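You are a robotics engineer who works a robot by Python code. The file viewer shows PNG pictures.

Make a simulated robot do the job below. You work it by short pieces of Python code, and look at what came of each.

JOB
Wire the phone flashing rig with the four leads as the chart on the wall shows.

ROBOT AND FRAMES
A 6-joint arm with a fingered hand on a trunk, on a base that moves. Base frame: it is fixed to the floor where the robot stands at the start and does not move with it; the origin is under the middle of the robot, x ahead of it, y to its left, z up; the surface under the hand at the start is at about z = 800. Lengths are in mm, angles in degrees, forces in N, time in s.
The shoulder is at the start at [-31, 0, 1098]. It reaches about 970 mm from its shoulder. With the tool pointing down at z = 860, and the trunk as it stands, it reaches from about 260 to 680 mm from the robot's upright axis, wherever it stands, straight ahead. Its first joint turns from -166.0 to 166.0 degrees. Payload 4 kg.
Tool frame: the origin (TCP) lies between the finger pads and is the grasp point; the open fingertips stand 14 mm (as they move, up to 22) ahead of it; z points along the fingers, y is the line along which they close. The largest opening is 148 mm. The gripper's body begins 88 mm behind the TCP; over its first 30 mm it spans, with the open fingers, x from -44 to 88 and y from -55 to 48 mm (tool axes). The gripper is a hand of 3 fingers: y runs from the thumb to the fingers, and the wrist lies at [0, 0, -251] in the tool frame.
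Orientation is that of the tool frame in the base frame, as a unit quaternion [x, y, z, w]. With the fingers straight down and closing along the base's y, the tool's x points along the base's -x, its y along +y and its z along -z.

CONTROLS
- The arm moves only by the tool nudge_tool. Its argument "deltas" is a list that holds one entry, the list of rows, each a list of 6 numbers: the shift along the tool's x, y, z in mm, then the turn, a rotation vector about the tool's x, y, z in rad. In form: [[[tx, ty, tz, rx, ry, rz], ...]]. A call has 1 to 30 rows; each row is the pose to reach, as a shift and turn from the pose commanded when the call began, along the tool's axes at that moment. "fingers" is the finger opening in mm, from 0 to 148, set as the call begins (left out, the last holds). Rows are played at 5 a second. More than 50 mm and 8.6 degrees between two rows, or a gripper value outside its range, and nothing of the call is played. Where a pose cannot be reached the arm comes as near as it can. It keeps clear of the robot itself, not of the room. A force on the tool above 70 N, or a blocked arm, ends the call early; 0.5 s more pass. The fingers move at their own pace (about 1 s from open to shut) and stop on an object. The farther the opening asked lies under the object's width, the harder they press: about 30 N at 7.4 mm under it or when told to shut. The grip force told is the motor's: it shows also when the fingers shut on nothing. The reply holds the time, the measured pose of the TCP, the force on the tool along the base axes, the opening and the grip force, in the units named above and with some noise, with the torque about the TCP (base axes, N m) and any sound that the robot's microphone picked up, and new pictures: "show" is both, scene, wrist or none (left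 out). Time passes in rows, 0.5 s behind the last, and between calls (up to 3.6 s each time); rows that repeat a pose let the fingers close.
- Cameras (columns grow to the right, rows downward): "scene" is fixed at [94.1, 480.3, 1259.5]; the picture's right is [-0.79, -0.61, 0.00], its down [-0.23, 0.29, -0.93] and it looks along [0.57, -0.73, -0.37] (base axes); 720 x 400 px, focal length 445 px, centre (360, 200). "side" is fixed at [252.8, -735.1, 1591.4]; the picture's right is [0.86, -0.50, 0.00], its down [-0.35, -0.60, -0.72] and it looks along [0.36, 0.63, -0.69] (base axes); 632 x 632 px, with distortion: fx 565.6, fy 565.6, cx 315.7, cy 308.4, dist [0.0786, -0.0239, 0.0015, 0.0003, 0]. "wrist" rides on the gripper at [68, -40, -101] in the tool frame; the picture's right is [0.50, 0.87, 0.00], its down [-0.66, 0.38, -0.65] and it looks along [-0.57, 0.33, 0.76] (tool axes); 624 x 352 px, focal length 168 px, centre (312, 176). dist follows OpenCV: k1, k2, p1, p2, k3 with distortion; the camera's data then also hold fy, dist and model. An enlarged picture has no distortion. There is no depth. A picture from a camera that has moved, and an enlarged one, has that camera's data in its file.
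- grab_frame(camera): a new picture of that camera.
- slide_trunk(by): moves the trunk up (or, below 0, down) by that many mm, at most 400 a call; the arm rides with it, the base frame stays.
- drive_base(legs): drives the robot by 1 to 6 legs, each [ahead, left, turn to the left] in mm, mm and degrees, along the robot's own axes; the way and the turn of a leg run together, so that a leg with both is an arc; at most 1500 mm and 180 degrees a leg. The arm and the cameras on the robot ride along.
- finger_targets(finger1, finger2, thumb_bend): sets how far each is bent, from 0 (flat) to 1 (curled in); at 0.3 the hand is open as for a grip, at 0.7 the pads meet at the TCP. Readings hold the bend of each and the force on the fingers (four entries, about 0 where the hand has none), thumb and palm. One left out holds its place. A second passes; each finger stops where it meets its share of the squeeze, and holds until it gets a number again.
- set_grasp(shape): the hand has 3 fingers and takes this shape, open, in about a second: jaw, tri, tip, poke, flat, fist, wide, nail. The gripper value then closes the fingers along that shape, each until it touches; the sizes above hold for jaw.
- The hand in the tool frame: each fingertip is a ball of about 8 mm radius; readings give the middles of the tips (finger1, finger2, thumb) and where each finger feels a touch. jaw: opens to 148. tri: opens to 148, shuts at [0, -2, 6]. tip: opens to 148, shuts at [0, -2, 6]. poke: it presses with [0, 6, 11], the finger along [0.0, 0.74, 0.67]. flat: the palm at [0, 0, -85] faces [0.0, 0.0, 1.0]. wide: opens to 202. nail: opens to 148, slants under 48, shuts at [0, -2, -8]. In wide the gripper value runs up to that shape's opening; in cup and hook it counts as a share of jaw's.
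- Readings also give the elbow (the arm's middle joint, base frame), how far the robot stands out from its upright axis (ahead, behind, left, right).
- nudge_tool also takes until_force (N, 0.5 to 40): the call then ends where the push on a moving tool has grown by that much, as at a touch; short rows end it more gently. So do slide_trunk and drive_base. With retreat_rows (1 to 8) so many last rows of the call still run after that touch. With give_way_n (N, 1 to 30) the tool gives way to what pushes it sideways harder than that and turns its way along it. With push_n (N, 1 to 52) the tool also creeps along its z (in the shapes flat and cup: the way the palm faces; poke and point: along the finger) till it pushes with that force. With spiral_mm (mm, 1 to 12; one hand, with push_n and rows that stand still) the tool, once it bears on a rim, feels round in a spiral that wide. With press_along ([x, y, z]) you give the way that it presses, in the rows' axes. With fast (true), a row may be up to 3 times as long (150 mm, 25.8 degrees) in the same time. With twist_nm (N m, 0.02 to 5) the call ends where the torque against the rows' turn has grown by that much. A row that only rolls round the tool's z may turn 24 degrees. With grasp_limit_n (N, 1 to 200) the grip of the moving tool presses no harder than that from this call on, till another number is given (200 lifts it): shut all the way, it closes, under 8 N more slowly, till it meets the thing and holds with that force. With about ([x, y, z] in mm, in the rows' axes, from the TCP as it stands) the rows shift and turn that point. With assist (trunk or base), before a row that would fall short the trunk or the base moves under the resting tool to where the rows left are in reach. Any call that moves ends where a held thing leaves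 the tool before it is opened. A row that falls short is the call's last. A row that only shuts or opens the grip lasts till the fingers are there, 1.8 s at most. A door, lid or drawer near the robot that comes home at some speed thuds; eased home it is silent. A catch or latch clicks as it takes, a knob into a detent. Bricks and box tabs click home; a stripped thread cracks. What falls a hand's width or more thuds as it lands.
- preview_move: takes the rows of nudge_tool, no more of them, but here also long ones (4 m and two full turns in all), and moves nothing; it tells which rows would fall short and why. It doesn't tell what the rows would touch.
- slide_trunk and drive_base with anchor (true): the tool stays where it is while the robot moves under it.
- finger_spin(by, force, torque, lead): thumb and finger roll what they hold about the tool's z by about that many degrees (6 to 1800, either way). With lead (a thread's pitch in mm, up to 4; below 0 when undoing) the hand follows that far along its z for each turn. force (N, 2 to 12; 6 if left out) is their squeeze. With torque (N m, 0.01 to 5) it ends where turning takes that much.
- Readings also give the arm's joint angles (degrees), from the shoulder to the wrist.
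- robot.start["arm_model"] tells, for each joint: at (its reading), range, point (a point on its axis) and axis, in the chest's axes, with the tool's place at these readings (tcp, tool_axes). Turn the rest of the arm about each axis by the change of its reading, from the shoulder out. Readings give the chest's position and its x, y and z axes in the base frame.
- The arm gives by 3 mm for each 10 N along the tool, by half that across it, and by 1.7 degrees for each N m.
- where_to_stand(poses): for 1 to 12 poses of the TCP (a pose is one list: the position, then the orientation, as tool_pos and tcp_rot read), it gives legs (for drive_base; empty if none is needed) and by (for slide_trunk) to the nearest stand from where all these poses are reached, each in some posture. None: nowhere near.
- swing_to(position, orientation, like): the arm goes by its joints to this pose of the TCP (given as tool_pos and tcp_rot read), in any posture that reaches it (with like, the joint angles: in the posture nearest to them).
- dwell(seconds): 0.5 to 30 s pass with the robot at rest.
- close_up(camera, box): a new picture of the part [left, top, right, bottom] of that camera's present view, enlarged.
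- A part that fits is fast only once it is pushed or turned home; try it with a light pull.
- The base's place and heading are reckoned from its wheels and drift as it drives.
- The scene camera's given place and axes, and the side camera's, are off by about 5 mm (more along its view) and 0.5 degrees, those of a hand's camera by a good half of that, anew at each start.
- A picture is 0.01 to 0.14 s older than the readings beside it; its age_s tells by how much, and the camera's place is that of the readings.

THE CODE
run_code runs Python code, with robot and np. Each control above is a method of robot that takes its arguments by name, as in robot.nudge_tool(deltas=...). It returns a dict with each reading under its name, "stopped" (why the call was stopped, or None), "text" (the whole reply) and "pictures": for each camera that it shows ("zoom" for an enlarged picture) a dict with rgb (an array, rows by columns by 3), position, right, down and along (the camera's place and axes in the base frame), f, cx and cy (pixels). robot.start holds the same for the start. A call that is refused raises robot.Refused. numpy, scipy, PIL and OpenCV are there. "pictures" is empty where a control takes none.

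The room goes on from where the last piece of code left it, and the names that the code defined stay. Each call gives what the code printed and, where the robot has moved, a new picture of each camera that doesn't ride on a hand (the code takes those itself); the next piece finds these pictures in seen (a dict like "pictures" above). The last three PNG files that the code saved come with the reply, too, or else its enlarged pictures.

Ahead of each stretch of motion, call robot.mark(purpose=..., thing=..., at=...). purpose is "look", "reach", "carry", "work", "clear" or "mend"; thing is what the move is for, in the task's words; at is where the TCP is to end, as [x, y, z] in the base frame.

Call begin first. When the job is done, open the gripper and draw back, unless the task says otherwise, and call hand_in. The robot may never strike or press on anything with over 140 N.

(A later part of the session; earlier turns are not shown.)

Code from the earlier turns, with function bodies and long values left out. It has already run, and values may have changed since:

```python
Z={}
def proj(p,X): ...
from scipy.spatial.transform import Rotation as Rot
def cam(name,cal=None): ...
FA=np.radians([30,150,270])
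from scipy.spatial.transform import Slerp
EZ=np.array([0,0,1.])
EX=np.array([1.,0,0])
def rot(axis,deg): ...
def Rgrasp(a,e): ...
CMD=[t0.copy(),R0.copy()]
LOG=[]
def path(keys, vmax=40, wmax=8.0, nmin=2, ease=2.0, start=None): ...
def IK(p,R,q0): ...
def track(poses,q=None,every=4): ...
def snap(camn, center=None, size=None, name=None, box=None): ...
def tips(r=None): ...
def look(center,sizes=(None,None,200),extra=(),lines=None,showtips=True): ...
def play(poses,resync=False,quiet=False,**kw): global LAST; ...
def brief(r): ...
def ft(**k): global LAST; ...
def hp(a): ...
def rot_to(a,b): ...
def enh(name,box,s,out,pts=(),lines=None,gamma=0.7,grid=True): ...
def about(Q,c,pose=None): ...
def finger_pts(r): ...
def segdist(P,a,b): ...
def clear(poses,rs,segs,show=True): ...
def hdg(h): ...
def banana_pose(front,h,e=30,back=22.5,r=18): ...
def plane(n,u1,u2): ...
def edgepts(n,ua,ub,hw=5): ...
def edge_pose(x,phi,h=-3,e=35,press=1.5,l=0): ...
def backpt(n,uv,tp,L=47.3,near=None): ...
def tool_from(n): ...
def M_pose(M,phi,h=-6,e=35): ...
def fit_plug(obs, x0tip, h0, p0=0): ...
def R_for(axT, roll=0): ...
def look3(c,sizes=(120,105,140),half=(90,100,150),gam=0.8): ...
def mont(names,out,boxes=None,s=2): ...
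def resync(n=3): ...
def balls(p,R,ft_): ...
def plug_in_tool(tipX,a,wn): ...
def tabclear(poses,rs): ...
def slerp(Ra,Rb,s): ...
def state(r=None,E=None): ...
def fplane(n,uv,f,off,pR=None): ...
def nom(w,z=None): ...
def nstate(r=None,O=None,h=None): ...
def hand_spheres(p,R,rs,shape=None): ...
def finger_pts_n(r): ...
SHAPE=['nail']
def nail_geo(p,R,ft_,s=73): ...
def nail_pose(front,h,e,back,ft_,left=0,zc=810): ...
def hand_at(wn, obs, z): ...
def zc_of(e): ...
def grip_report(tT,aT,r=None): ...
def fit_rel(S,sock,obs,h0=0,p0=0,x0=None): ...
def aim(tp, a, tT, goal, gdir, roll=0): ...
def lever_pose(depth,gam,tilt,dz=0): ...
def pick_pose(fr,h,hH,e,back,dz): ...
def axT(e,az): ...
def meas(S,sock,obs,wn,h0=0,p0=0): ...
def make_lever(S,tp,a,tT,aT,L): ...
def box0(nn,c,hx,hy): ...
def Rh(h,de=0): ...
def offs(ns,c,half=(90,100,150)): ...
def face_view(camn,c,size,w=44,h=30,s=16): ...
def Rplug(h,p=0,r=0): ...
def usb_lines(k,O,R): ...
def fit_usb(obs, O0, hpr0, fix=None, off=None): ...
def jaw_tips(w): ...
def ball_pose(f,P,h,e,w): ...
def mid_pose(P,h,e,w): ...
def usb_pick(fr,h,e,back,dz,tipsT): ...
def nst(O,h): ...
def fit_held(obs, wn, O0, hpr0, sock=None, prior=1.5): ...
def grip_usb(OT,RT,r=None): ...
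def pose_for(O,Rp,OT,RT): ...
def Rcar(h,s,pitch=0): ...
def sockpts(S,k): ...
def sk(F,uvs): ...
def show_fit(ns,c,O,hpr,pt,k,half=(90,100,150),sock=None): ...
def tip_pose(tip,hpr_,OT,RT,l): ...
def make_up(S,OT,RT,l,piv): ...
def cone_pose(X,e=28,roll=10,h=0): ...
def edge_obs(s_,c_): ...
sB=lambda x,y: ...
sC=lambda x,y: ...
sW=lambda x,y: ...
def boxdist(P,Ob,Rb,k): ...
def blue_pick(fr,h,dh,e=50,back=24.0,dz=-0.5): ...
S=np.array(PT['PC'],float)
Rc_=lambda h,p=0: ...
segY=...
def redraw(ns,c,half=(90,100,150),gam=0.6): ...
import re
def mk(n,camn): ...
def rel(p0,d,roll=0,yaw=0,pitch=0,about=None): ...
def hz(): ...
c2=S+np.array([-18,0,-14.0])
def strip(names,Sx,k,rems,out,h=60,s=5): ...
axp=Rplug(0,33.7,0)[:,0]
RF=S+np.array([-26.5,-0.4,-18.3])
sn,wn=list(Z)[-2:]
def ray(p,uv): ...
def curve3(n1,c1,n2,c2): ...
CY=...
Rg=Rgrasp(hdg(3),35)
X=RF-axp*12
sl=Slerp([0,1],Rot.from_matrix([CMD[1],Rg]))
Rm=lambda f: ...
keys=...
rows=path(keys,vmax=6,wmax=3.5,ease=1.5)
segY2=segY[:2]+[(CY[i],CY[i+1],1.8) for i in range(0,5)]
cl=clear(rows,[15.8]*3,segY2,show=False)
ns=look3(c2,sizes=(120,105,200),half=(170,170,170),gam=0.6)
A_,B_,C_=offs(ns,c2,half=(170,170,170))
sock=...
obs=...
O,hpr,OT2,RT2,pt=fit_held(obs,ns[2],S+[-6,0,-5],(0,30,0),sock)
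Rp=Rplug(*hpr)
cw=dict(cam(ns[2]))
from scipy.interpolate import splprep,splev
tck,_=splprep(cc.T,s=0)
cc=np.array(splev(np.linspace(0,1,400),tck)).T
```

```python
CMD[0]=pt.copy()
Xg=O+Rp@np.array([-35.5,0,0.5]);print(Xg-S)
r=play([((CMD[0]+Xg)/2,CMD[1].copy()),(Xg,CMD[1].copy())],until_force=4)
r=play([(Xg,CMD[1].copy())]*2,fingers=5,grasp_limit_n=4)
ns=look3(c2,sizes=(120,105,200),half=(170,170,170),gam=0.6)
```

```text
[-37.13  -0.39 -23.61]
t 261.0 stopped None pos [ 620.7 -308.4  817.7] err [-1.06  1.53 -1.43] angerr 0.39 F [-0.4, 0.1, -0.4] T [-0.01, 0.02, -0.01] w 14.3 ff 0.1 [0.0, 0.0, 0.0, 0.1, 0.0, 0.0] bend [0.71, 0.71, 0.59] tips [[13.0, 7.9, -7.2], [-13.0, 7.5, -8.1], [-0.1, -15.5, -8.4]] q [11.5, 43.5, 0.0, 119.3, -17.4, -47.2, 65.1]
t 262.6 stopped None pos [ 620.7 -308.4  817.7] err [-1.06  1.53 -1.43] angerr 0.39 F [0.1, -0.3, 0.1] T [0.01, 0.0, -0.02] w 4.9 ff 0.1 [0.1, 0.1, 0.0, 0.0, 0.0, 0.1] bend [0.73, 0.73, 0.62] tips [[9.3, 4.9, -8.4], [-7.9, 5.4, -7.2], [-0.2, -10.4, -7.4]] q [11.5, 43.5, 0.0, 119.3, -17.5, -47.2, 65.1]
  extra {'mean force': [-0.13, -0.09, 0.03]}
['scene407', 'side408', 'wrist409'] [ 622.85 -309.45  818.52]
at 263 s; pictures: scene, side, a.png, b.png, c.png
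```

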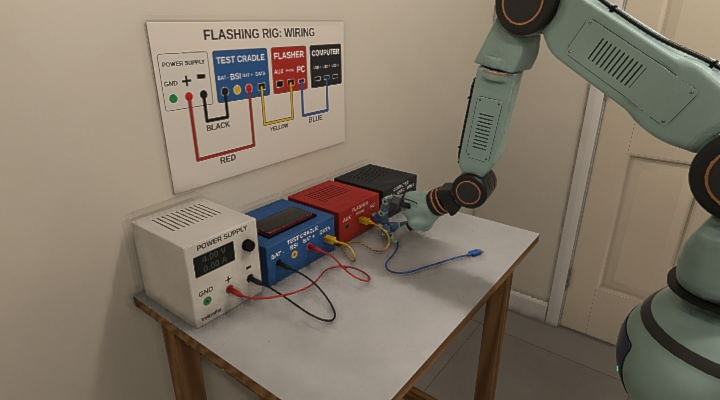

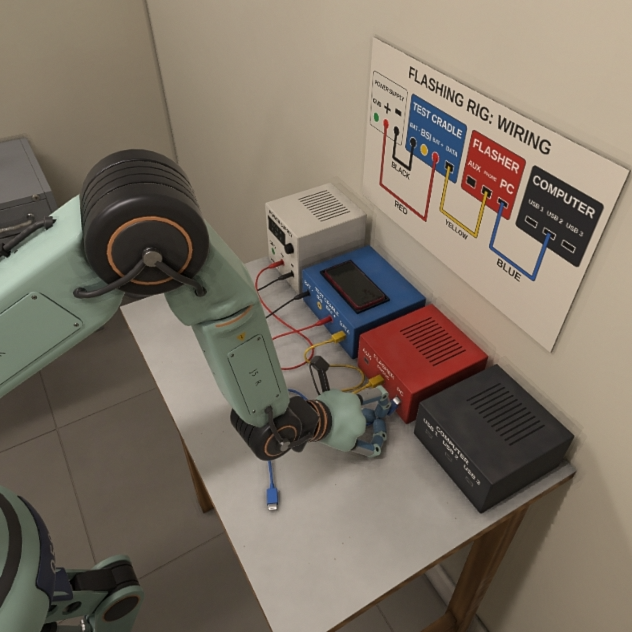

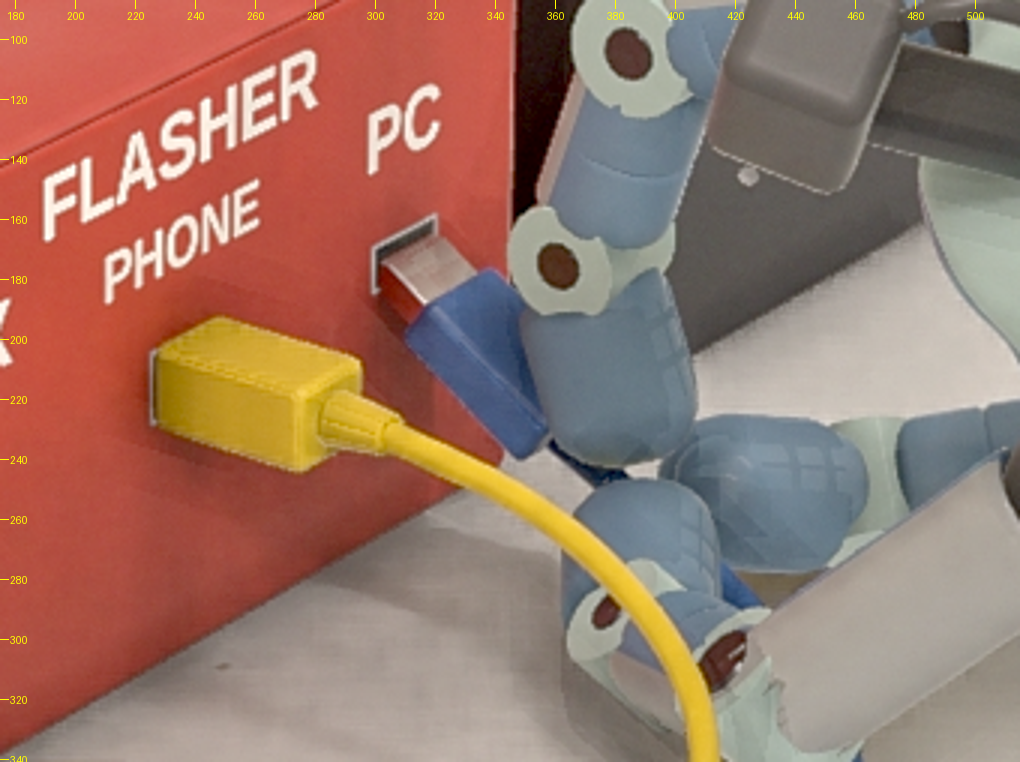

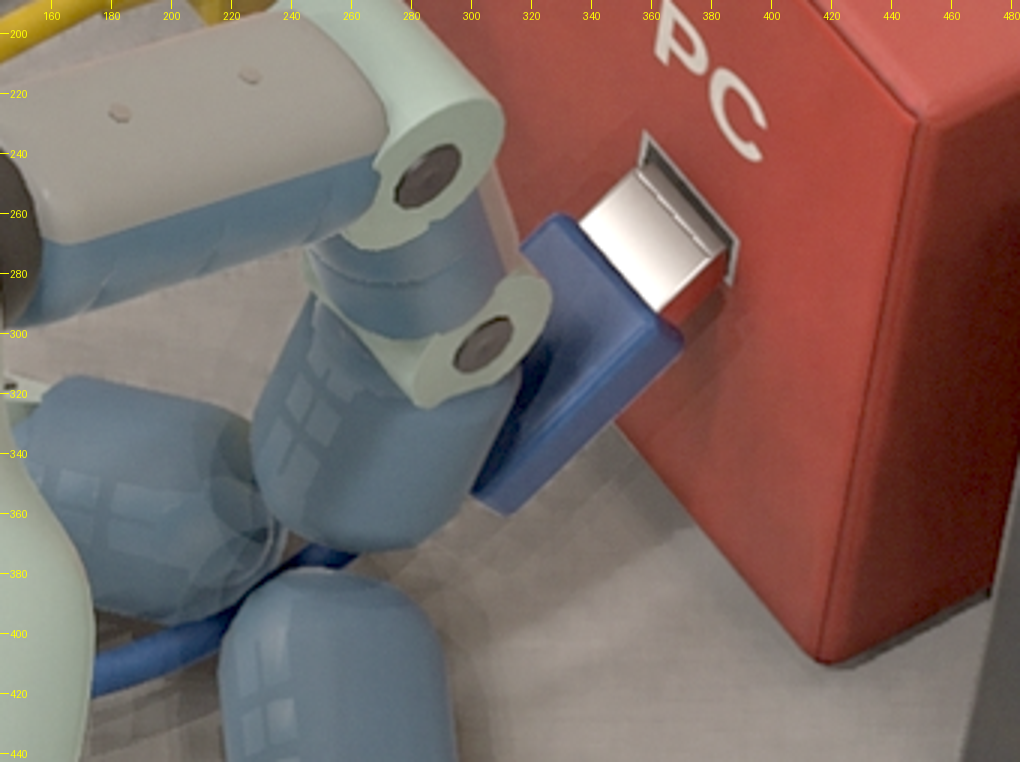

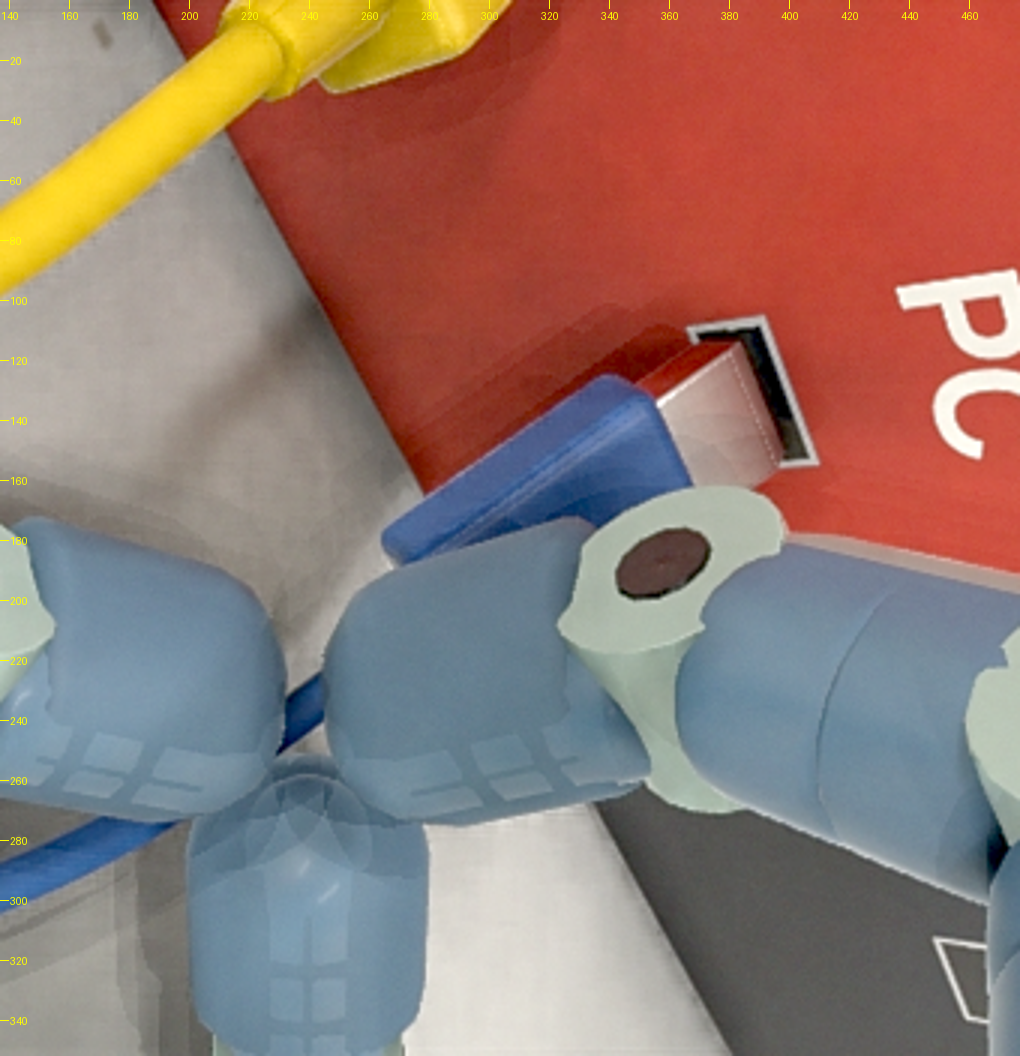

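```python
def arc(p,xt,e,zt=0.7,tx=None,ro=0,h=0,dy=0,dz=0):
    tx=0.5+0.8*(1-p/33) if tx is None else tx
    Rp=Rplug(0,p,0);T=S+np.array([tx,-0.3+dy,-0.1+dz])
    return T+Rp@np.array([xt-8.9,0,zt]),rot(EX,ro)@Rgrasp(hdg(h),e)
rows=[arc(31.5,-35.3,35,h=3),arc(29,-34.3,34.5,h=3),arc(26,-32.8,33.5,h=2.5),arc(22.5,-31,32.5,h=2),arc(19,-29.6,31.5,h=1.5,ro=1),arc(16,-28.6,30.5,h=1,ro=2)]
cl=clear(rows,[10.5]*3,segY2,show=False);print(cl.min(0),rows[0][0]-CMD[0])
robot.mark(purpose='work',thing='blue plug into flasher PC',at=list(arc(0,-26.5,27)[0]))
r=play(rows,until_force=3)
c=S-EX*12+np.array([0,0,-4])
ns=look3(c,half=(100,100,150),gam=0.6)
```

```text
[24.07 22.35 14.78  6.77  3.79  5.21 13.03 21.79  4.95] [-0.39  0.09  1.02]
t 264.3 stopped None pos [ 623.6 -307.4  831.8] err [ 0.04  2.44 -1.19] angerr 0.58 F [0.3, -0.6, -0.5] T [0.03, 0.02, 0.01] w 4.6 ff 0.2 [0.0, 0.1, 0.1, 0.1, 0.0, 0.0] bend [0.73, 0.73, 0.62] tips [[9.3, 4.9, -8.4], [-7.9, 5.4, -7.2], [-0.2, -10.4, -7.4]] q [11.4, 43.4, 0.0, 120.9, -15.8, -52.7, 66.4]
['scene410', 'side411', 'wrist412'] [ 622.09 -309.94  830.65]
at 264 s; pictures: scene, side, a.png, b.png, c.png
```

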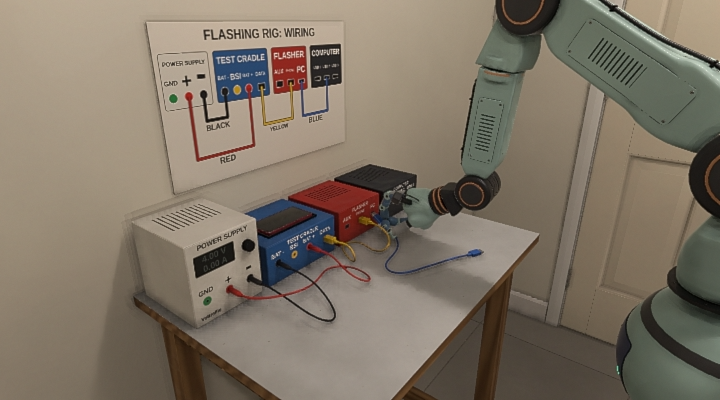

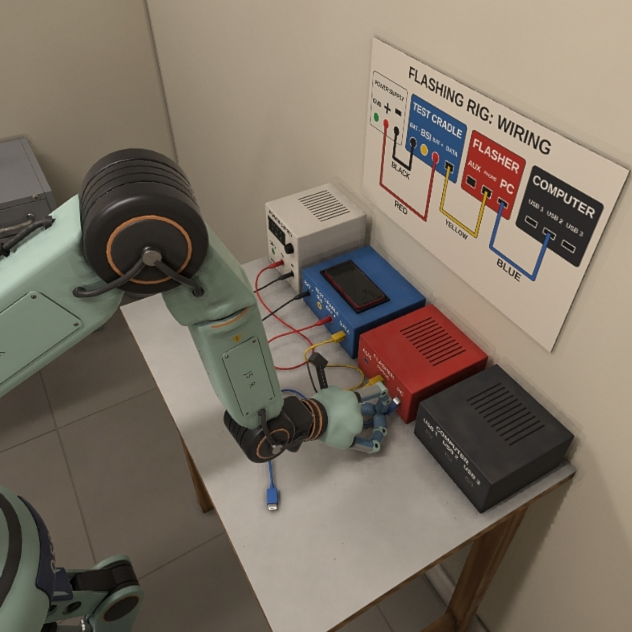

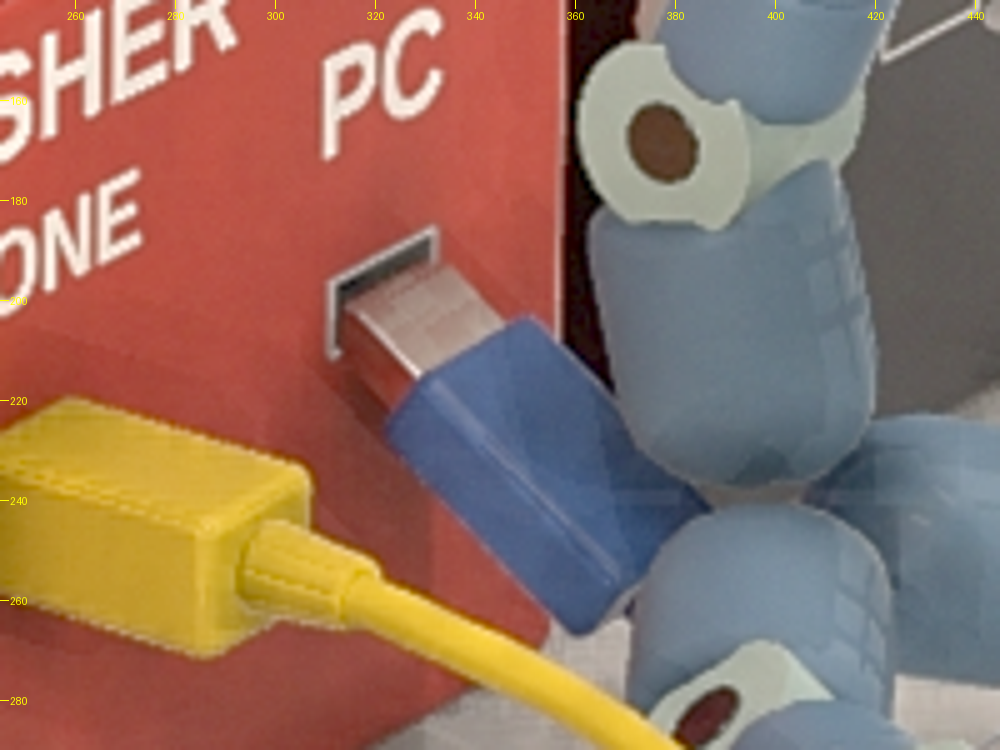

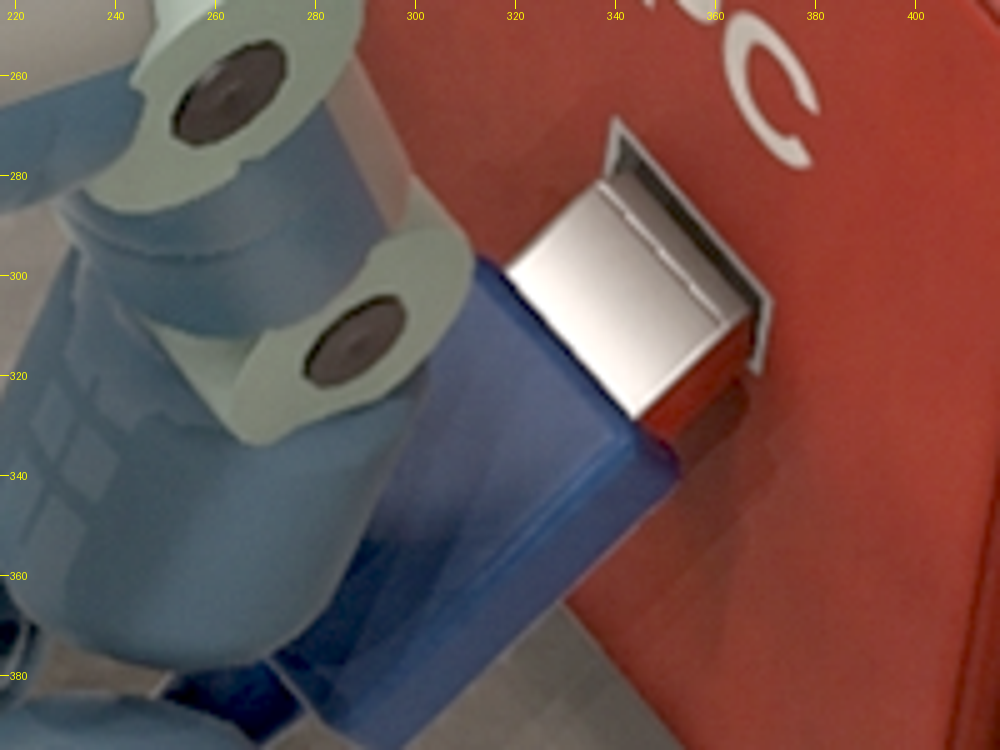

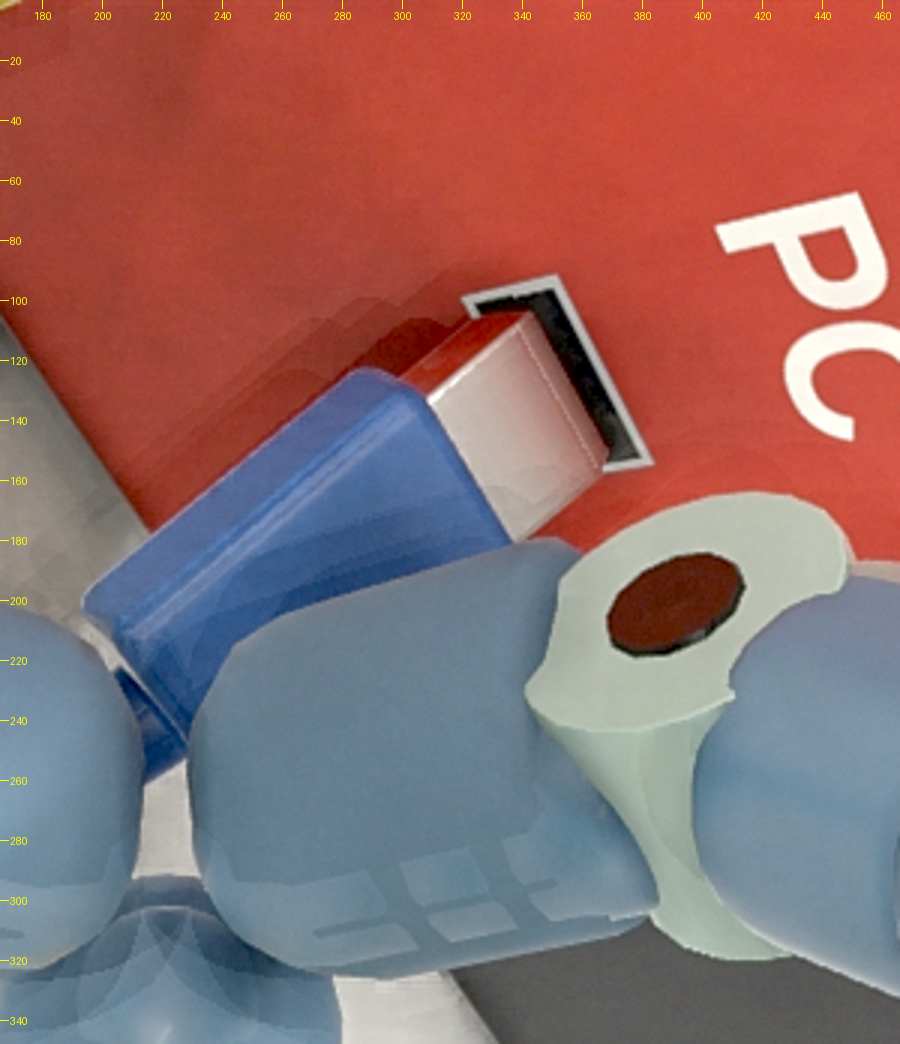

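```python
print(FA,SHAPE)
for r_ in LOG[:45]:
    t=re.search(r'time: ([\d.]+)',r_['text']).group(1)
    print(t,r_['shape'],r_['gripper_width'],r_['finger_force'],r_['finger forces'],np.round([np.hypot(*np.array(x)[:2]) for x in r_['fingertips']],1),[x[2] for x in r_['fingertips']],r_['tool_pos'],r_['ft_force'],r_.get('touch'))
print([ (j['range']) for j in robot.start['arm_model']['joints']] if 'joints' in robot.start['arm_model'] else robot.start['arm_model'])
```

```text
[0.52 2.62 4.71] ['nail']
5.3 jaw 27.6 0.0 [0.0, 0.0, 0.0, 0.0, 0.0, 0.0] [22.4 21.6 21.7] [6.4, 6.1, 5.7] [600.6, -79.7, 834.2] [0.5, 1.1, 0.1] None
7.9 jaw 24.7 0.0 [0.0, 0.0, 0.0, 0.0, 0.8, 0.0] [19.  19.3 19.5] [6.1, 6.1, 5.7] [604.0, -82.1, 820.7] [0.0, -0.4, 0.9] [None, None, [-4.5, -20.5, 15.5]]
9.2 jaw 3.8 30.1 [0.0, 0.1, 0.0, 0.1, 0.0, 0.1] [ 4.3  9.7 10. ] [5.3, 6.3, 4.9] [603.5, -84.1, 818.0] [-0.5, 0.0, 0.9] None
10.8 jaw 3.0 21.2 [0.1, 0.0, 0.0, 0.0, 0.0, 0.0] [4.7 7.  7.4] [3.5, 4.3, 4.4] [601.8, -82.9, 825.9] [-0.4, -0.2, -0.5] None
13.6 jaw 19.4 0.0 [0.1, 0.0, 0.0, 0.0, 2.1, 0.1] [17.3 18.4 16.4] [5.9, 6.3, 6.4] [608.1, -85.4, 819.9] [0.0, -0.2, 1.1] [None, None, [-4.2, -19.0, 14.1]]
15.4 jaw 12.2 3.1 [0.0, 2.9, 0.0, 0.0, 3.5, 0.0] [ 8.6 10.1 10. ] [3.1, 3.8, 4.1] [607.3, -84.2, 818.1] [-0.3, 0.5, 1.6] [None, [-7.1, 0.6, 6.6], [-4.1, -6.9, 6.2]]
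17.3 jaw 18.1 0.0 [0.1, 3.9, 0.0, 0.0, 6.2, 0.1] [16.  17.2 16.8] [5.6, 5.3, 5.6] [608.4, -83.5, 817.9] [0.1, 0.4, 10.0] [None, [-21.1, 9.6, 10.4], [-5.6, -17.6, 15.6]]
18.2 fingers 7.6 3.3 [0.0, 2.1, 0.1, 0.0, 4.5, 0.0] [15.2 13.3 11. ] [6.3, 3.9, 4.5] [607.9, -81.8, 815.0] [-1.0, 0.5, 4.2] [None, [-8.8, 2.5, 5.1], [-4.6, -9.5, 11.0]]
18.9 fingers 7.0 3.3 [0.0, 2.8, 0.0, 0.0, 4.7, 0.1] [15.2 13.3 10.4] [6.3, 3.9, 4.4] [608.2, -82.3, 814.7] [-0.2, 0.9, 2.0] [None, [-8.0, 2.7, 5.1], [-4.6, -7.1, 9.2]]
19.8 fingers 2.4 10.6 [0.1, 9.9, 0.0, 0.1, 10.9, 0.1] [15.2 12.3  3.2] [6.3, 3.7, 1.5] [608.4, -83.9, 815.9] [-0.3, -0.4, 0.1] [None, [-8.0, 6.7, 9.0], [-4.5, -2.3, 7.5]]
20.7 fingers 2.4 9.6 [0.0, 9.6, 0.1, 0.0, 10.3, 0.0] [15.2 12.3  3.2] [6.3, 3.7, 1.5] [606.1, -82.4, 829.9] [-0.6, 0.7, -0.5] [None, [-7.5, 5.6, 8.4], [-5.4, -1.9, 7.3]]
23.1 fingers 2.4 9.4 [0.0, 9.4, 0.0, 0.0, 9.8, 0.0] [15.2 12.3  3.2] [6.3, 3.7, 1.5] [621.8, 60.1, 851.9] [1.1, 0.8, -1.1] [None, [-7.5, 5.5, 10.1], [-5.5, -2.4, 8.9]]
26.6 fingers 0.9 0.0 [0.0, 0.0, 0.1, 0.1, 0.0, 0.1] [14.9 10.6  1.8] [6.0, 2.8, -1.8] [637.8, 58.8, 853.2] [-0.7, -1.2, -1.1] None
27.4 fingers 0.9 0.0 [0.1, 0.0, 0.0, 0.1, 0.1, 0.0] [14.9 10.9  1.8] [6.0, 2.8, -1.8] [625.0, 59.5, 861.5] [-1.2, -0.4, 0.7] None
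29.3 jaw 29.8 0.0 [0.0, 0.0, 0.0, 0.1, 0.0, 0.0] [23.  23.4 23. ] [6.7, 6.5, 6.1] [624.1, 64.9, 844.4] [0.1, -0.1, -0.7] None
31.2 jaw 20.4 0.1 [0.0, 0.0, 0.0, 0.0, 0.0, 0.0] [18.9 19.  17.4] [6.0, 5.7, 6.9] [624.2, 56.0, 826.4] [-0.2, 0.1, 0.6] None
32.6 jaw 20.8 0.0 [0.1, 2.7, 0.0, 0.0, 1.7, 0.0] [18.9 17.3 16.9] [6.0, 5.4, 6.6] [623.4, 56.9, 818.4] [-0.1, 0.1, 4.1] [None, [-34.7, 15.3, -3.2], [-4.8, -18.4, 15.3]]
33.5 fingers 1.4 0.0 [0.0, 0.0, 0.0, 0.0, 0.0, 0.0] [14.2  6.8  2.9] [6.0, 0.9, 2.2] [623.2, 57.0, 816.7] [0.5, 0.4, 1.1] None
34.9 jaw 20.1 0.0 [0.0, 2.1, 0.0, 0.0, 4.9, 0.0] [18.1 16.5 16.9] [5.8, 4.7, 4.8] [625.7, 59.7, 817.7] [0.3, 0.5, 6.6] [None, [-21.2, 9.7, 11.7], [-5.4, -18.4, 15.2]]
36.2 fingers 8.9 1.5 [0.1, 0.6, 0.0, 0.0, 2.2, 0.1] [15.7 14.9 12.4] [5.6, 3.0, 5.7] [625.8, 57.9, 816.8] [0.3, -0.8, 2.5] [None, [-16.0, 4.5, 7.2], [-5.1, -11.8, 12.8]]
36.9 fingers 7.4 3.3 [0.0, 2.7, 0.0, 0.0, 4.4, 0.1] [14.7 12.7 10. ] [6.7, 3.4, 5.5] [624.9, 57.6, 815.9] [-0.6, 1.2, 2.1] [None, [-9.0, 2.4, 4.9], [-4.5, -7.7, 9.2]]
37.8 fingers 4.6 5.5 [0.0, 5.6, 0.1, 0.0, 5.3, 0.0] [14.7 13.4  7.2] [6.7, 3.7, 3.3] [626.4, 57.7, 815.3] [-0.5, -0.3, 0.8] [None, [-9.0, 3.5, 5.1], [-3.8, -3.0, 4.6]]
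40.3 fingers 3.0 0.0 [0.0, 0.0, 0.1, 0.0, 0.0, 0.0] [14.7 10.1  4.1] [6.7, 2.6, 2.3] [586.5, 181.3, 821.3] [1.1, -0.4, 1.0] None
41.1 fingers 3.0 0.1 [0.1, 0.0, 0.0, 0.0, 0.0, 0.1] [14.7  9.3  4.1] [6.7, 1.5, 2.3] [585.7, 178.0, 826.8] [0.7, 0.3, -0.8] None
42.2 jaw 22.8 0.1 [0.0, 0.0, 0.0, 0.1, 0.1, 0.1] [19.2 18.  19.5] [6.8, 6.4, 5.5] [588.9, 172.5, 822.1] [0.2, -0.7, 0.4] None
43.6 jaw 21.6 0.0 [0.0, 2.7, 0.0, 0.1, 6.8, 0.1] [19.2 17.9 17.5] [6.8, 4.7, 5.1] [587.2, 171.6, 818.0] [-1.7, 1.9, 10.6] [None, [-21.9, 8.9, 11.0], [-5.4, -18.1, 13.7]]
44.5 fingers 9.3 2.9 [0.0, 1.0, 0.0, 0.1, 5.1, 0.0] [14.6 14.3 12.1] [6.6, 4.1, 5.3] [585.6, 171.1, 816.9] [-1.6, -0.5, 4.9] [None, [-33.0, 13.1, -3.9], [-5.1, -13.5, 13.8]]
48.0 fingers 5.0 4.4 [0.0, 4.7, 0.0, 0.1, 3.8, 0.1] [14.6 16.3  7.3] [6.6, 3.8, 6.0] [590.4, 194.5, 807.8] [-0.6, 1.2, 4.7] [None, [-8.6, 6.2, 4.7], [-4.2, -4.8, 9.5]]
49.7 fingers 5.0 3.4 [0.0, 4.5, 0.0, 0.0, 2.1, 0.0] [14.6 17.7  7.1] [6.6, 3.7, 7.3] [591.1, 196.8, 804.0] [-0.5, -1.3, 3.5] [None, [-9.4, 6.8, 3.9], [-1.1, -2.6, 8.3]]
51.0 fingers 4.7 3.5 [0.0, 4.3, 0.1, 0.1, 2.0, 0.0] [14.6 17.7  7.1] [6.6, 3.7, 7.3] [591.5, 196.9, 803.6] [-1.2, -0.4, 3.5] [None, [-9.2, 7.9, 4.7], [-2.7, -0.8, 7.1]]
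52.4 fingers 4.6 2.7 [0.0, 3.8, 0.0, 0.0, 1.6, 0.0] [14.6 18.6  5.8] [6.6, 3.9, 7.4] [593.8, 197.7, 804.6] [-1.3, -0.7, 2.5] [None, [-8.8, 8.4, 4.5], [-2.1, -0.4, 7.5]]
53.7 fingers 5.8 0.6 [0.4, 0.2, 0.0, 0.0, 0.0, 0.0] [14.6 22.7  7.5] [6.6, 3.9, 5.0] [591.7, 195.7, 802.6] [0.4, -0.3, 1.5] [[11.3, 8.1, 14.6], [-12.2, 8.6, 3.3], None]
54.6 jaw 14.9 0.1 [1.0, 3.2, 0.1, 0.0, 0.7, 0.0] [15.4 15.8 14.8] [5.6, 6.8, 6.4] [598.5, 191.4, 804.7] [-1.1, 0.6, 4.0] [[9.0, 4.7, 10.3], [-14.4, 3.7, 14.5], [-5.5, -13.9, 10.1]]
56.1 jaw 7.2 6.7 [4.5, 5.2, 0.1, 0.0, 6.0, 0.1] [13.8 11.8  7.2] [4.8, 5.0, 6.0] [598.6, 197.6, 808.8] [-0.3, 0.1, -1.0] [[7.3, 4.1, 8.0], [-5.4, 5.5, 4.9], [0.8, -3.0, 5.7]]
59.3 jaw 7.3 6.3 [4.3, 4.6, 0.1, 0.0, 5.8, 0.1] [13.6 11.8  7.2] [6.3, 5.0, 6.0] [604.9, 56.4, 840.7] [0.4, 0.1, -0.8] [[7.3, 3.5, 7.9], [-5.5, 5.1, 3.3], [1.6, -2.5, 7.0]]
60.3 jaw 6.2 11.3 [8.6, 8.9, 0.1, 0.1, 10.3, 0.0] [12.5 10.8  7.2] [5.2, 5.5, 6.0] [616.6, 61.1, 843.9] [-0.4, -0.1, 0.1] [[7.4, 3.8, 6.8], [-4.2, 3.9, 2.7], [0.7, -2.0, 5.8]]
62.5 jaw 7.4 15.9 [14.2, 12.5, 0.0, 0.0, 15.8, 0.0] [12.4 11.5  7.4] [5.5, 4.0, 4.7] [626.1, 61.3, 843.4] [-0.5, -0.1, 0.6] [[7.6, 3.9, 5.4], [-4.0, 4.1, 3.7], [1.1, -2.5, 4.7]]
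63.8 jaw 7.2 16.1 [15.0, 13.6, 0.0, 0.0, 16.3, 0.0] [12.4  9.9  7.4] [5.5, 4.7, 4.7] [630.1, 61.5, 843.0] [-5.0, -0.1, 0.4] [[7.2, 4.1, 6.3], [-4.4, 4.7, 2.9], [1.1, -2.3, 5.6]]
65.7 jaw 7.7 16.4 [17.0, 14.7, 0.1, 0.0, 17.9, 0.0] [12.5 10.1  7.4] [3.1, 4.6, 4.7] [638.0, 62.4, 842.6] [-12.8, 0.1, 0.6] [[6.9, 4.5, 5.8], [-4.9, 4.5, 3.1], [0.6, -1.8, 5.0]]
67.2 jaw 6.6 16.1 [12.1, 12.0, 0.0, 0.0, 13.2, 0.0] [13.  10.3  7.4] [4.7, 5.0, 4.7] [636.1, 62.4, 843.0] [3.3, -0.6, -0.4] [[6.9, 4.2, 6.8], [-4.4, 4.0, 2.1], [1.1, -2.0, 5.0]]
69.4 jaw 22.8 0.0 [0.0, 0.0, 0.0, 0.0, 0.0, 0.0] [20.  18.4 19. ] [6.0, 5.8, 4.9] [593.0, 58.8, 874.7] [0.8, -0.3, 0.0] None
71.4 jaw 22.8 0.0 [0.0, 0.0, 0.0, 0.0, 0.0, 0.1] [20.  18.4 19. ] [6.0, 5.8, 4.9] [592.3, -65.5, 838.8] [-0.4, -0.3, 0.8] None
73.0 jaw 19.4 0.2 [0.0, 1.4, 0.0, 0.1, 4.8, 0.1] [16.7 16.1 17.4] [6.1, 4.6, 4.4] [591.4, -70.1, 818.2] [-0.2, -0.5, 7.2] [None, [-21.4, 8.7, 11.1], [-4.8, -17.8, 14.7]]
73.4 jaw 18.7 0.0 [0.0, 2.7, 0.0, 0.0, 5.7, 0.0] [16.7 16.5 17.6] [6.1, 6.2, 6.0] [591.2, -70.2, 818.4] [0.9, 0.7, 8.8] [None, [-22.0, 9.4, 11.4], [-4.2, -18.2, 15.2]]
74.7 fingers 8.6 1.7 [0.0, 0.7, 0.0, 0.0, 3.3, 0.0] [15.4 14.5 11.9] [6.0, 4.8, 5.5] [591.2, -69.2, 815.1] [0.9, 0.7, 3.3] [None, [-15.5, 5.6, 9.8], [-5.0, -12.0, 13.7]]
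{'at': [-5.9, -7.16, 0.0, 114.33, -1.01, 64.01, -83.73], 'range': [[-164.0, 164.0], [-84.0, 118.0], [0.0, 0.0], [2.0, 147.0], [-164.0, 164.0], [-115.0, 115.0], [-172.0, 172.0]], 'point': [[30.0, 0.0, -167.5], [30.0, 0.0, 0.0], [16.1, -1.4, 111.4], [21.1, -0.9, 376.2], [137.4, 11.1, 379.9], [360.7, 34.2, 310.5], [371.5, 34.2, 241.4]], 'axis': [[0.0, 0.0, -1.0], [-0.1028, 0.9947, 0.0], [0.0, 0.0, 0.0], [-0.1028, 0.9947, 0.0], [0.9504, 0.0982, -0.2952], [-0.1079, 0.994, -0.0168], [0.1542, 0.0001, -0.988]], 'slides': [False, False, False, False, False, False, False], 'tcp': [399.4, 34.2, 62.8], 'tool_axes': [[-0.988, 0.0, -0.1542], [0.0, 1.0, 0.0001], [0.1542, 0.0001, -0.988]]}
at 264 s; pictures: none, as the robot has not moved
```

```python
for r_ in LOG[45:100]:
    t=re.search(r'time: ([\d.]+)',r_['text']).group(1)
    if r_['shape']!='nail': print(t,r_['shape'],r_['gripper_width'],r_['finger_force'],r_['finger forces'][:5],np.round([np.hypot(*np.array(x)[:2]) for x in r_['fingertips']],1),r_['bend'],r_['tool_pos'],r_['ft_force'])
```

```text
76.1 fingers 9.4 0.1 [0.1, 0.1, 0.0, 0.0, 0.0] [15.4 16.3 12.4] [0.66, 0.65, 0.67] [591.7, -69.7, 820.2] [-0.6, -0.3, -0.8]
76.8 fingers 9.4 0.1 [0.1, 0.0, 0.0, 0.0, 0.0] [15.4 16.3 12.4] [0.66, 0.65, 0.67] [593.5, -67.2, 817.4] [0.6, -0.5, 0.7]
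77.8 fingers 1.4 0.1 [0.0, 0.0, 0.1, 0.1, 0.1] [15.4 11.9  1.1] [0.66, 0.69, 0.72] [593.4, -67.3, 817.5] [0.2, -0.6, 0.9]
78.9 fingers 1.7 0.1 [0.0, 0.1, 0.0, 0.0, 0.0] [15.4 11.9  1.1] [0.66, 0.69, 0.72] [588.5, -68.6, 854.3] [-0.5, -0.2, -0.3]
164.1 jaw 141.9 0.1 [0.0, 0.0, 0.0, 0.0, 0.1] [80.4 79.4 81. ] [0.31, 0.31, 0.32] [547.7, -362.7, 907.0] [-0.4, 0.5, 0.1]
167.5 jaw 9.1 0.0 [0.1, 0.1, 0.0, 0.0, 0.1] [12.9 11.7 12. ] [0.68, 0.68, 0.68] [505.3, -434.1, 841.7] [0.3, -0.2, -0.2]
169.1 jaw 9.4 0.1 [0.0, 0.0, 0.0, 0.1, 2.0] [12.9 11.7 10.6] [0.68, 0.68, 0.68] [508.2, -432.8, 831.8] [-1.4, 0.4, 1.5]
171.5 jaw 8.6 0.1 [0.0, 0.0, 0.1, 0.1, 0.1] [12.9 11.7 12.5] [0.68, 0.68, 0.68] [525.6, -445.0, 836.8] [-0.7, -0.7, -0.1]
175.6 jaw 22.8 0.0 [0.0, 0.0, 0.0, 0.1, 0.0] [19.8 20.  19.4] [0.64, 0.63, 0.64] [544.8, -456.3, 839.7] [-0.3, -0.3, 0.1]
176.6 jaw 22.8 0.1 [0.1, 0.0, 0.0, 0.0, 0.1] [19.8 20.  19.4] [0.64, 0.63, 0.64] [535.4, -453.9, 869.8] [0.5, -0.3, 0.4]
at 264 s; pictures: none, as the robot has not moved
```

```python
OL,RL=O.copy(),Rp.copy()   # leaning plug
def pad_pose(P,e,h=0,ro=0):
    R=rot(EX,ro)@Rgrasp(hdg(h),e);u=np.array([np.cos(FA[0]),np.sin(FA[0]),0])
    return np.array(P,float)-R@(-9.15*u+4.0*EZ),R
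Pp=OL+RL@np.array([-18.5,0,-0.3]);print(Pp-S)
g=pad_pose(Pp,14,0,-1);print(g[0])
stage=(np.array([585,-318,900.]),Rgrasp(hdg(3),24))
rows=path([(CMD[0]+[-6,0,12],Rgrasp(hdg(3),30)),stage],vmax=22,wmax=5)
print(len(rows),clear(rows,[10.5]*3,segY2,show=False).min(0))
SHAPE[0]='jaw'
print(clear([stage],[82]*3,segY2,show=False))
z=g[1][:,2]
keys=[(g[0]+[-20,-2,22],Rgrasp(hdg(4),18)),(g[0]-z*11+[0,-0.5,1],rot(EX,-1)@Rgrasp(hdg(2),14.5)),(g[0]-z*6.5,g[1])]
rows2=path(keys,vmax=14,wmax=4,start=stage)
cl=clear(rows2,[20.4]*3,segY2);track(rows2,every=4);clear([g],[20.4]*3,segY2)
for p,R in rows2[-5:]+[g]:
    H=hand_spheres(p,R,[20.4]*3);Q=(H[:,:3]-OL)@RL;d=np.linalg.norm(np.maximum(np.abs(Q-[-11.6,0,0])-[11.6,7.85,4],0),axis=1)-H[:,3];print('%.1f'%d.min(),end=' ')
SHAPE[0]='nail'
```

```text
[-22.39  -0.42 -15.11]
[ 634.83 -309.79  837.48]
6 [25.   22.85 14.66  7.38  5.36  6.28 14.9  24.54 19.86]
[[56.11 52.65 34.07 22.62 17.99 18.16 27.3  76.39 52.96]]
[ 587.19 -317.5   897.61] [59.8  59.11 51.47 48.14 48.14 53.14 63.51 64.11 74.79]
[ 593.54 -316.09  890.21] [50.65 50.06 42.33 39.24 39.24 46.09 56.44 57.46 67.03]
[ 601.48 -314.39  879.9 ] [39.14 38.74 30.41 28.15 28.27 36.49 46.25 49.11 56.24]
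[ 608.86 -312.9   869.14] [28.98 28.52 19.68 18.4  19.39 26.71 35.15 31.53 45.02]
[ 615.66 -311.64  857.98] [21.23 20.59 12.41 11.74 11.74 17.04 25.43 25.3  33.34]
[ 620.83 -310.73  845.95] [17.99 17.79 12.6   8.9   8.9  10.93 18.51 20.82 20.41]
[ 626.44 -309.97  839.76] [16.21 16.74 14.01  9.23  8.11 11.15 17.21 15.73 13.63]
[ 628.53 -309.76  839.05] [15.01 15.86 13.44  8.51  7.42 10.43 16.86 13.72 12.86]
0 [ 587.19 -317.5   897.61] [ 15.39  35.72   0.   131.37 -20.13 -63.05  64.04] 0.0
4 [ 615.66 -311.64  857.98] [ 13.92  46.8    0.   124.07 -18.48 -72.45  62.2 ] 0.0
7 [ 628.53 -309.76  839.05] [ 10.85  52.33   0.   120.57 -11.03 -77.9   60.34] 0.0
[ 634.83 -309.79  837.48] [13.02 14.56 13.27  7.98  7.93 11.76 18.17  7.42 11.29]
29.6 17.2 7.2 3.6 3.4 3.5
at 264 s; pictures: none, as the robot has not moved
```

```python
robot.mark(purpose='mend',thing='blue plug leaning in flasher PC: regrip with the pads',at=list(g[0]))
r=play(rows,until_force=5)
r=robot.set_grasp(shape='jaw');LAST=r;LOG.append(r);SHAPE[0]='jaw';brief(r)
rows2=[(CMD[0]+[0.5,0,-0.5],CMD[1].copy())]+rows2
r=play(rows2,fingers=24,grasp_limit_n=200,until_force=4)
ns=look3(c2,sizes=(120,105,200),half=(170,170,170),gam=0.6)
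```

```text
t 267.9 stopped None pos [ 584.4 -314.8  897.1] err [-0.6  3.2 -2.9] angerr 0.38 F [0.2, 0.6, -0.4] T [0.0, -0.03, 0.05] w 4.6 ff 0.1 [0.0, 0.1, 0.0, 0.0, 0.0, 0.0] bend [0.73, 0.73, 0.62] tips [[9.3, 4.9, -8.4], [-7.9, 5.4, -7.2], [-0.2, -10.4, -7.4]] q [15.1, 35.2, 0.0, 131.6, -19.8, -62.1, 64.1]
t 268.8 stopped None pos [ 584.4 -314.9  896.7] err [-0.6  3.1 -3.3] angerr 0.40 F [0.2, 0.2, -0.3] T [-0.02, -0.02, -0.06] w 138.7 ff 0.1 [0.0, 0.0, 0.0, 0.0, 0.0, 0.1] bend [0.32, 0.32, 0.33] tips [[66.6, 38.6, 7.2], [-68.3, 40.0, 7.6], [-0.4, -78.7, 6.6]] q [15.1, 35.2, 0.0, 131.6, -19.8, -62.1, 64.1]
t 275.2 stopped None pos [ 629.9 -306.9  836.6] err [ 1.37  2.86 -2.45] angerr 0.23 F [0.8, -0.6, 0.3] T [0.01, -0.01, -0.02] w 23.9 ff 0.1 [0.0, 0.0, 0.1, 0.0, 0.0, 0.0] bend [0.64, 0.64, 0.64] tips [[16.8, 10.0, 6.6], [-16.8, 8.5, 6.0], [-0.6, -19.4, 5.7]] q [10.5, 52.5, 0.0, 120.4, -10.6, -77.7, 60.2]
['scene413', 'side414', 'wrist415'] [ 628.83 -308.86  838.3 ]
at 275 s; pictures: scene, side, a.png, b.png, c.png
```

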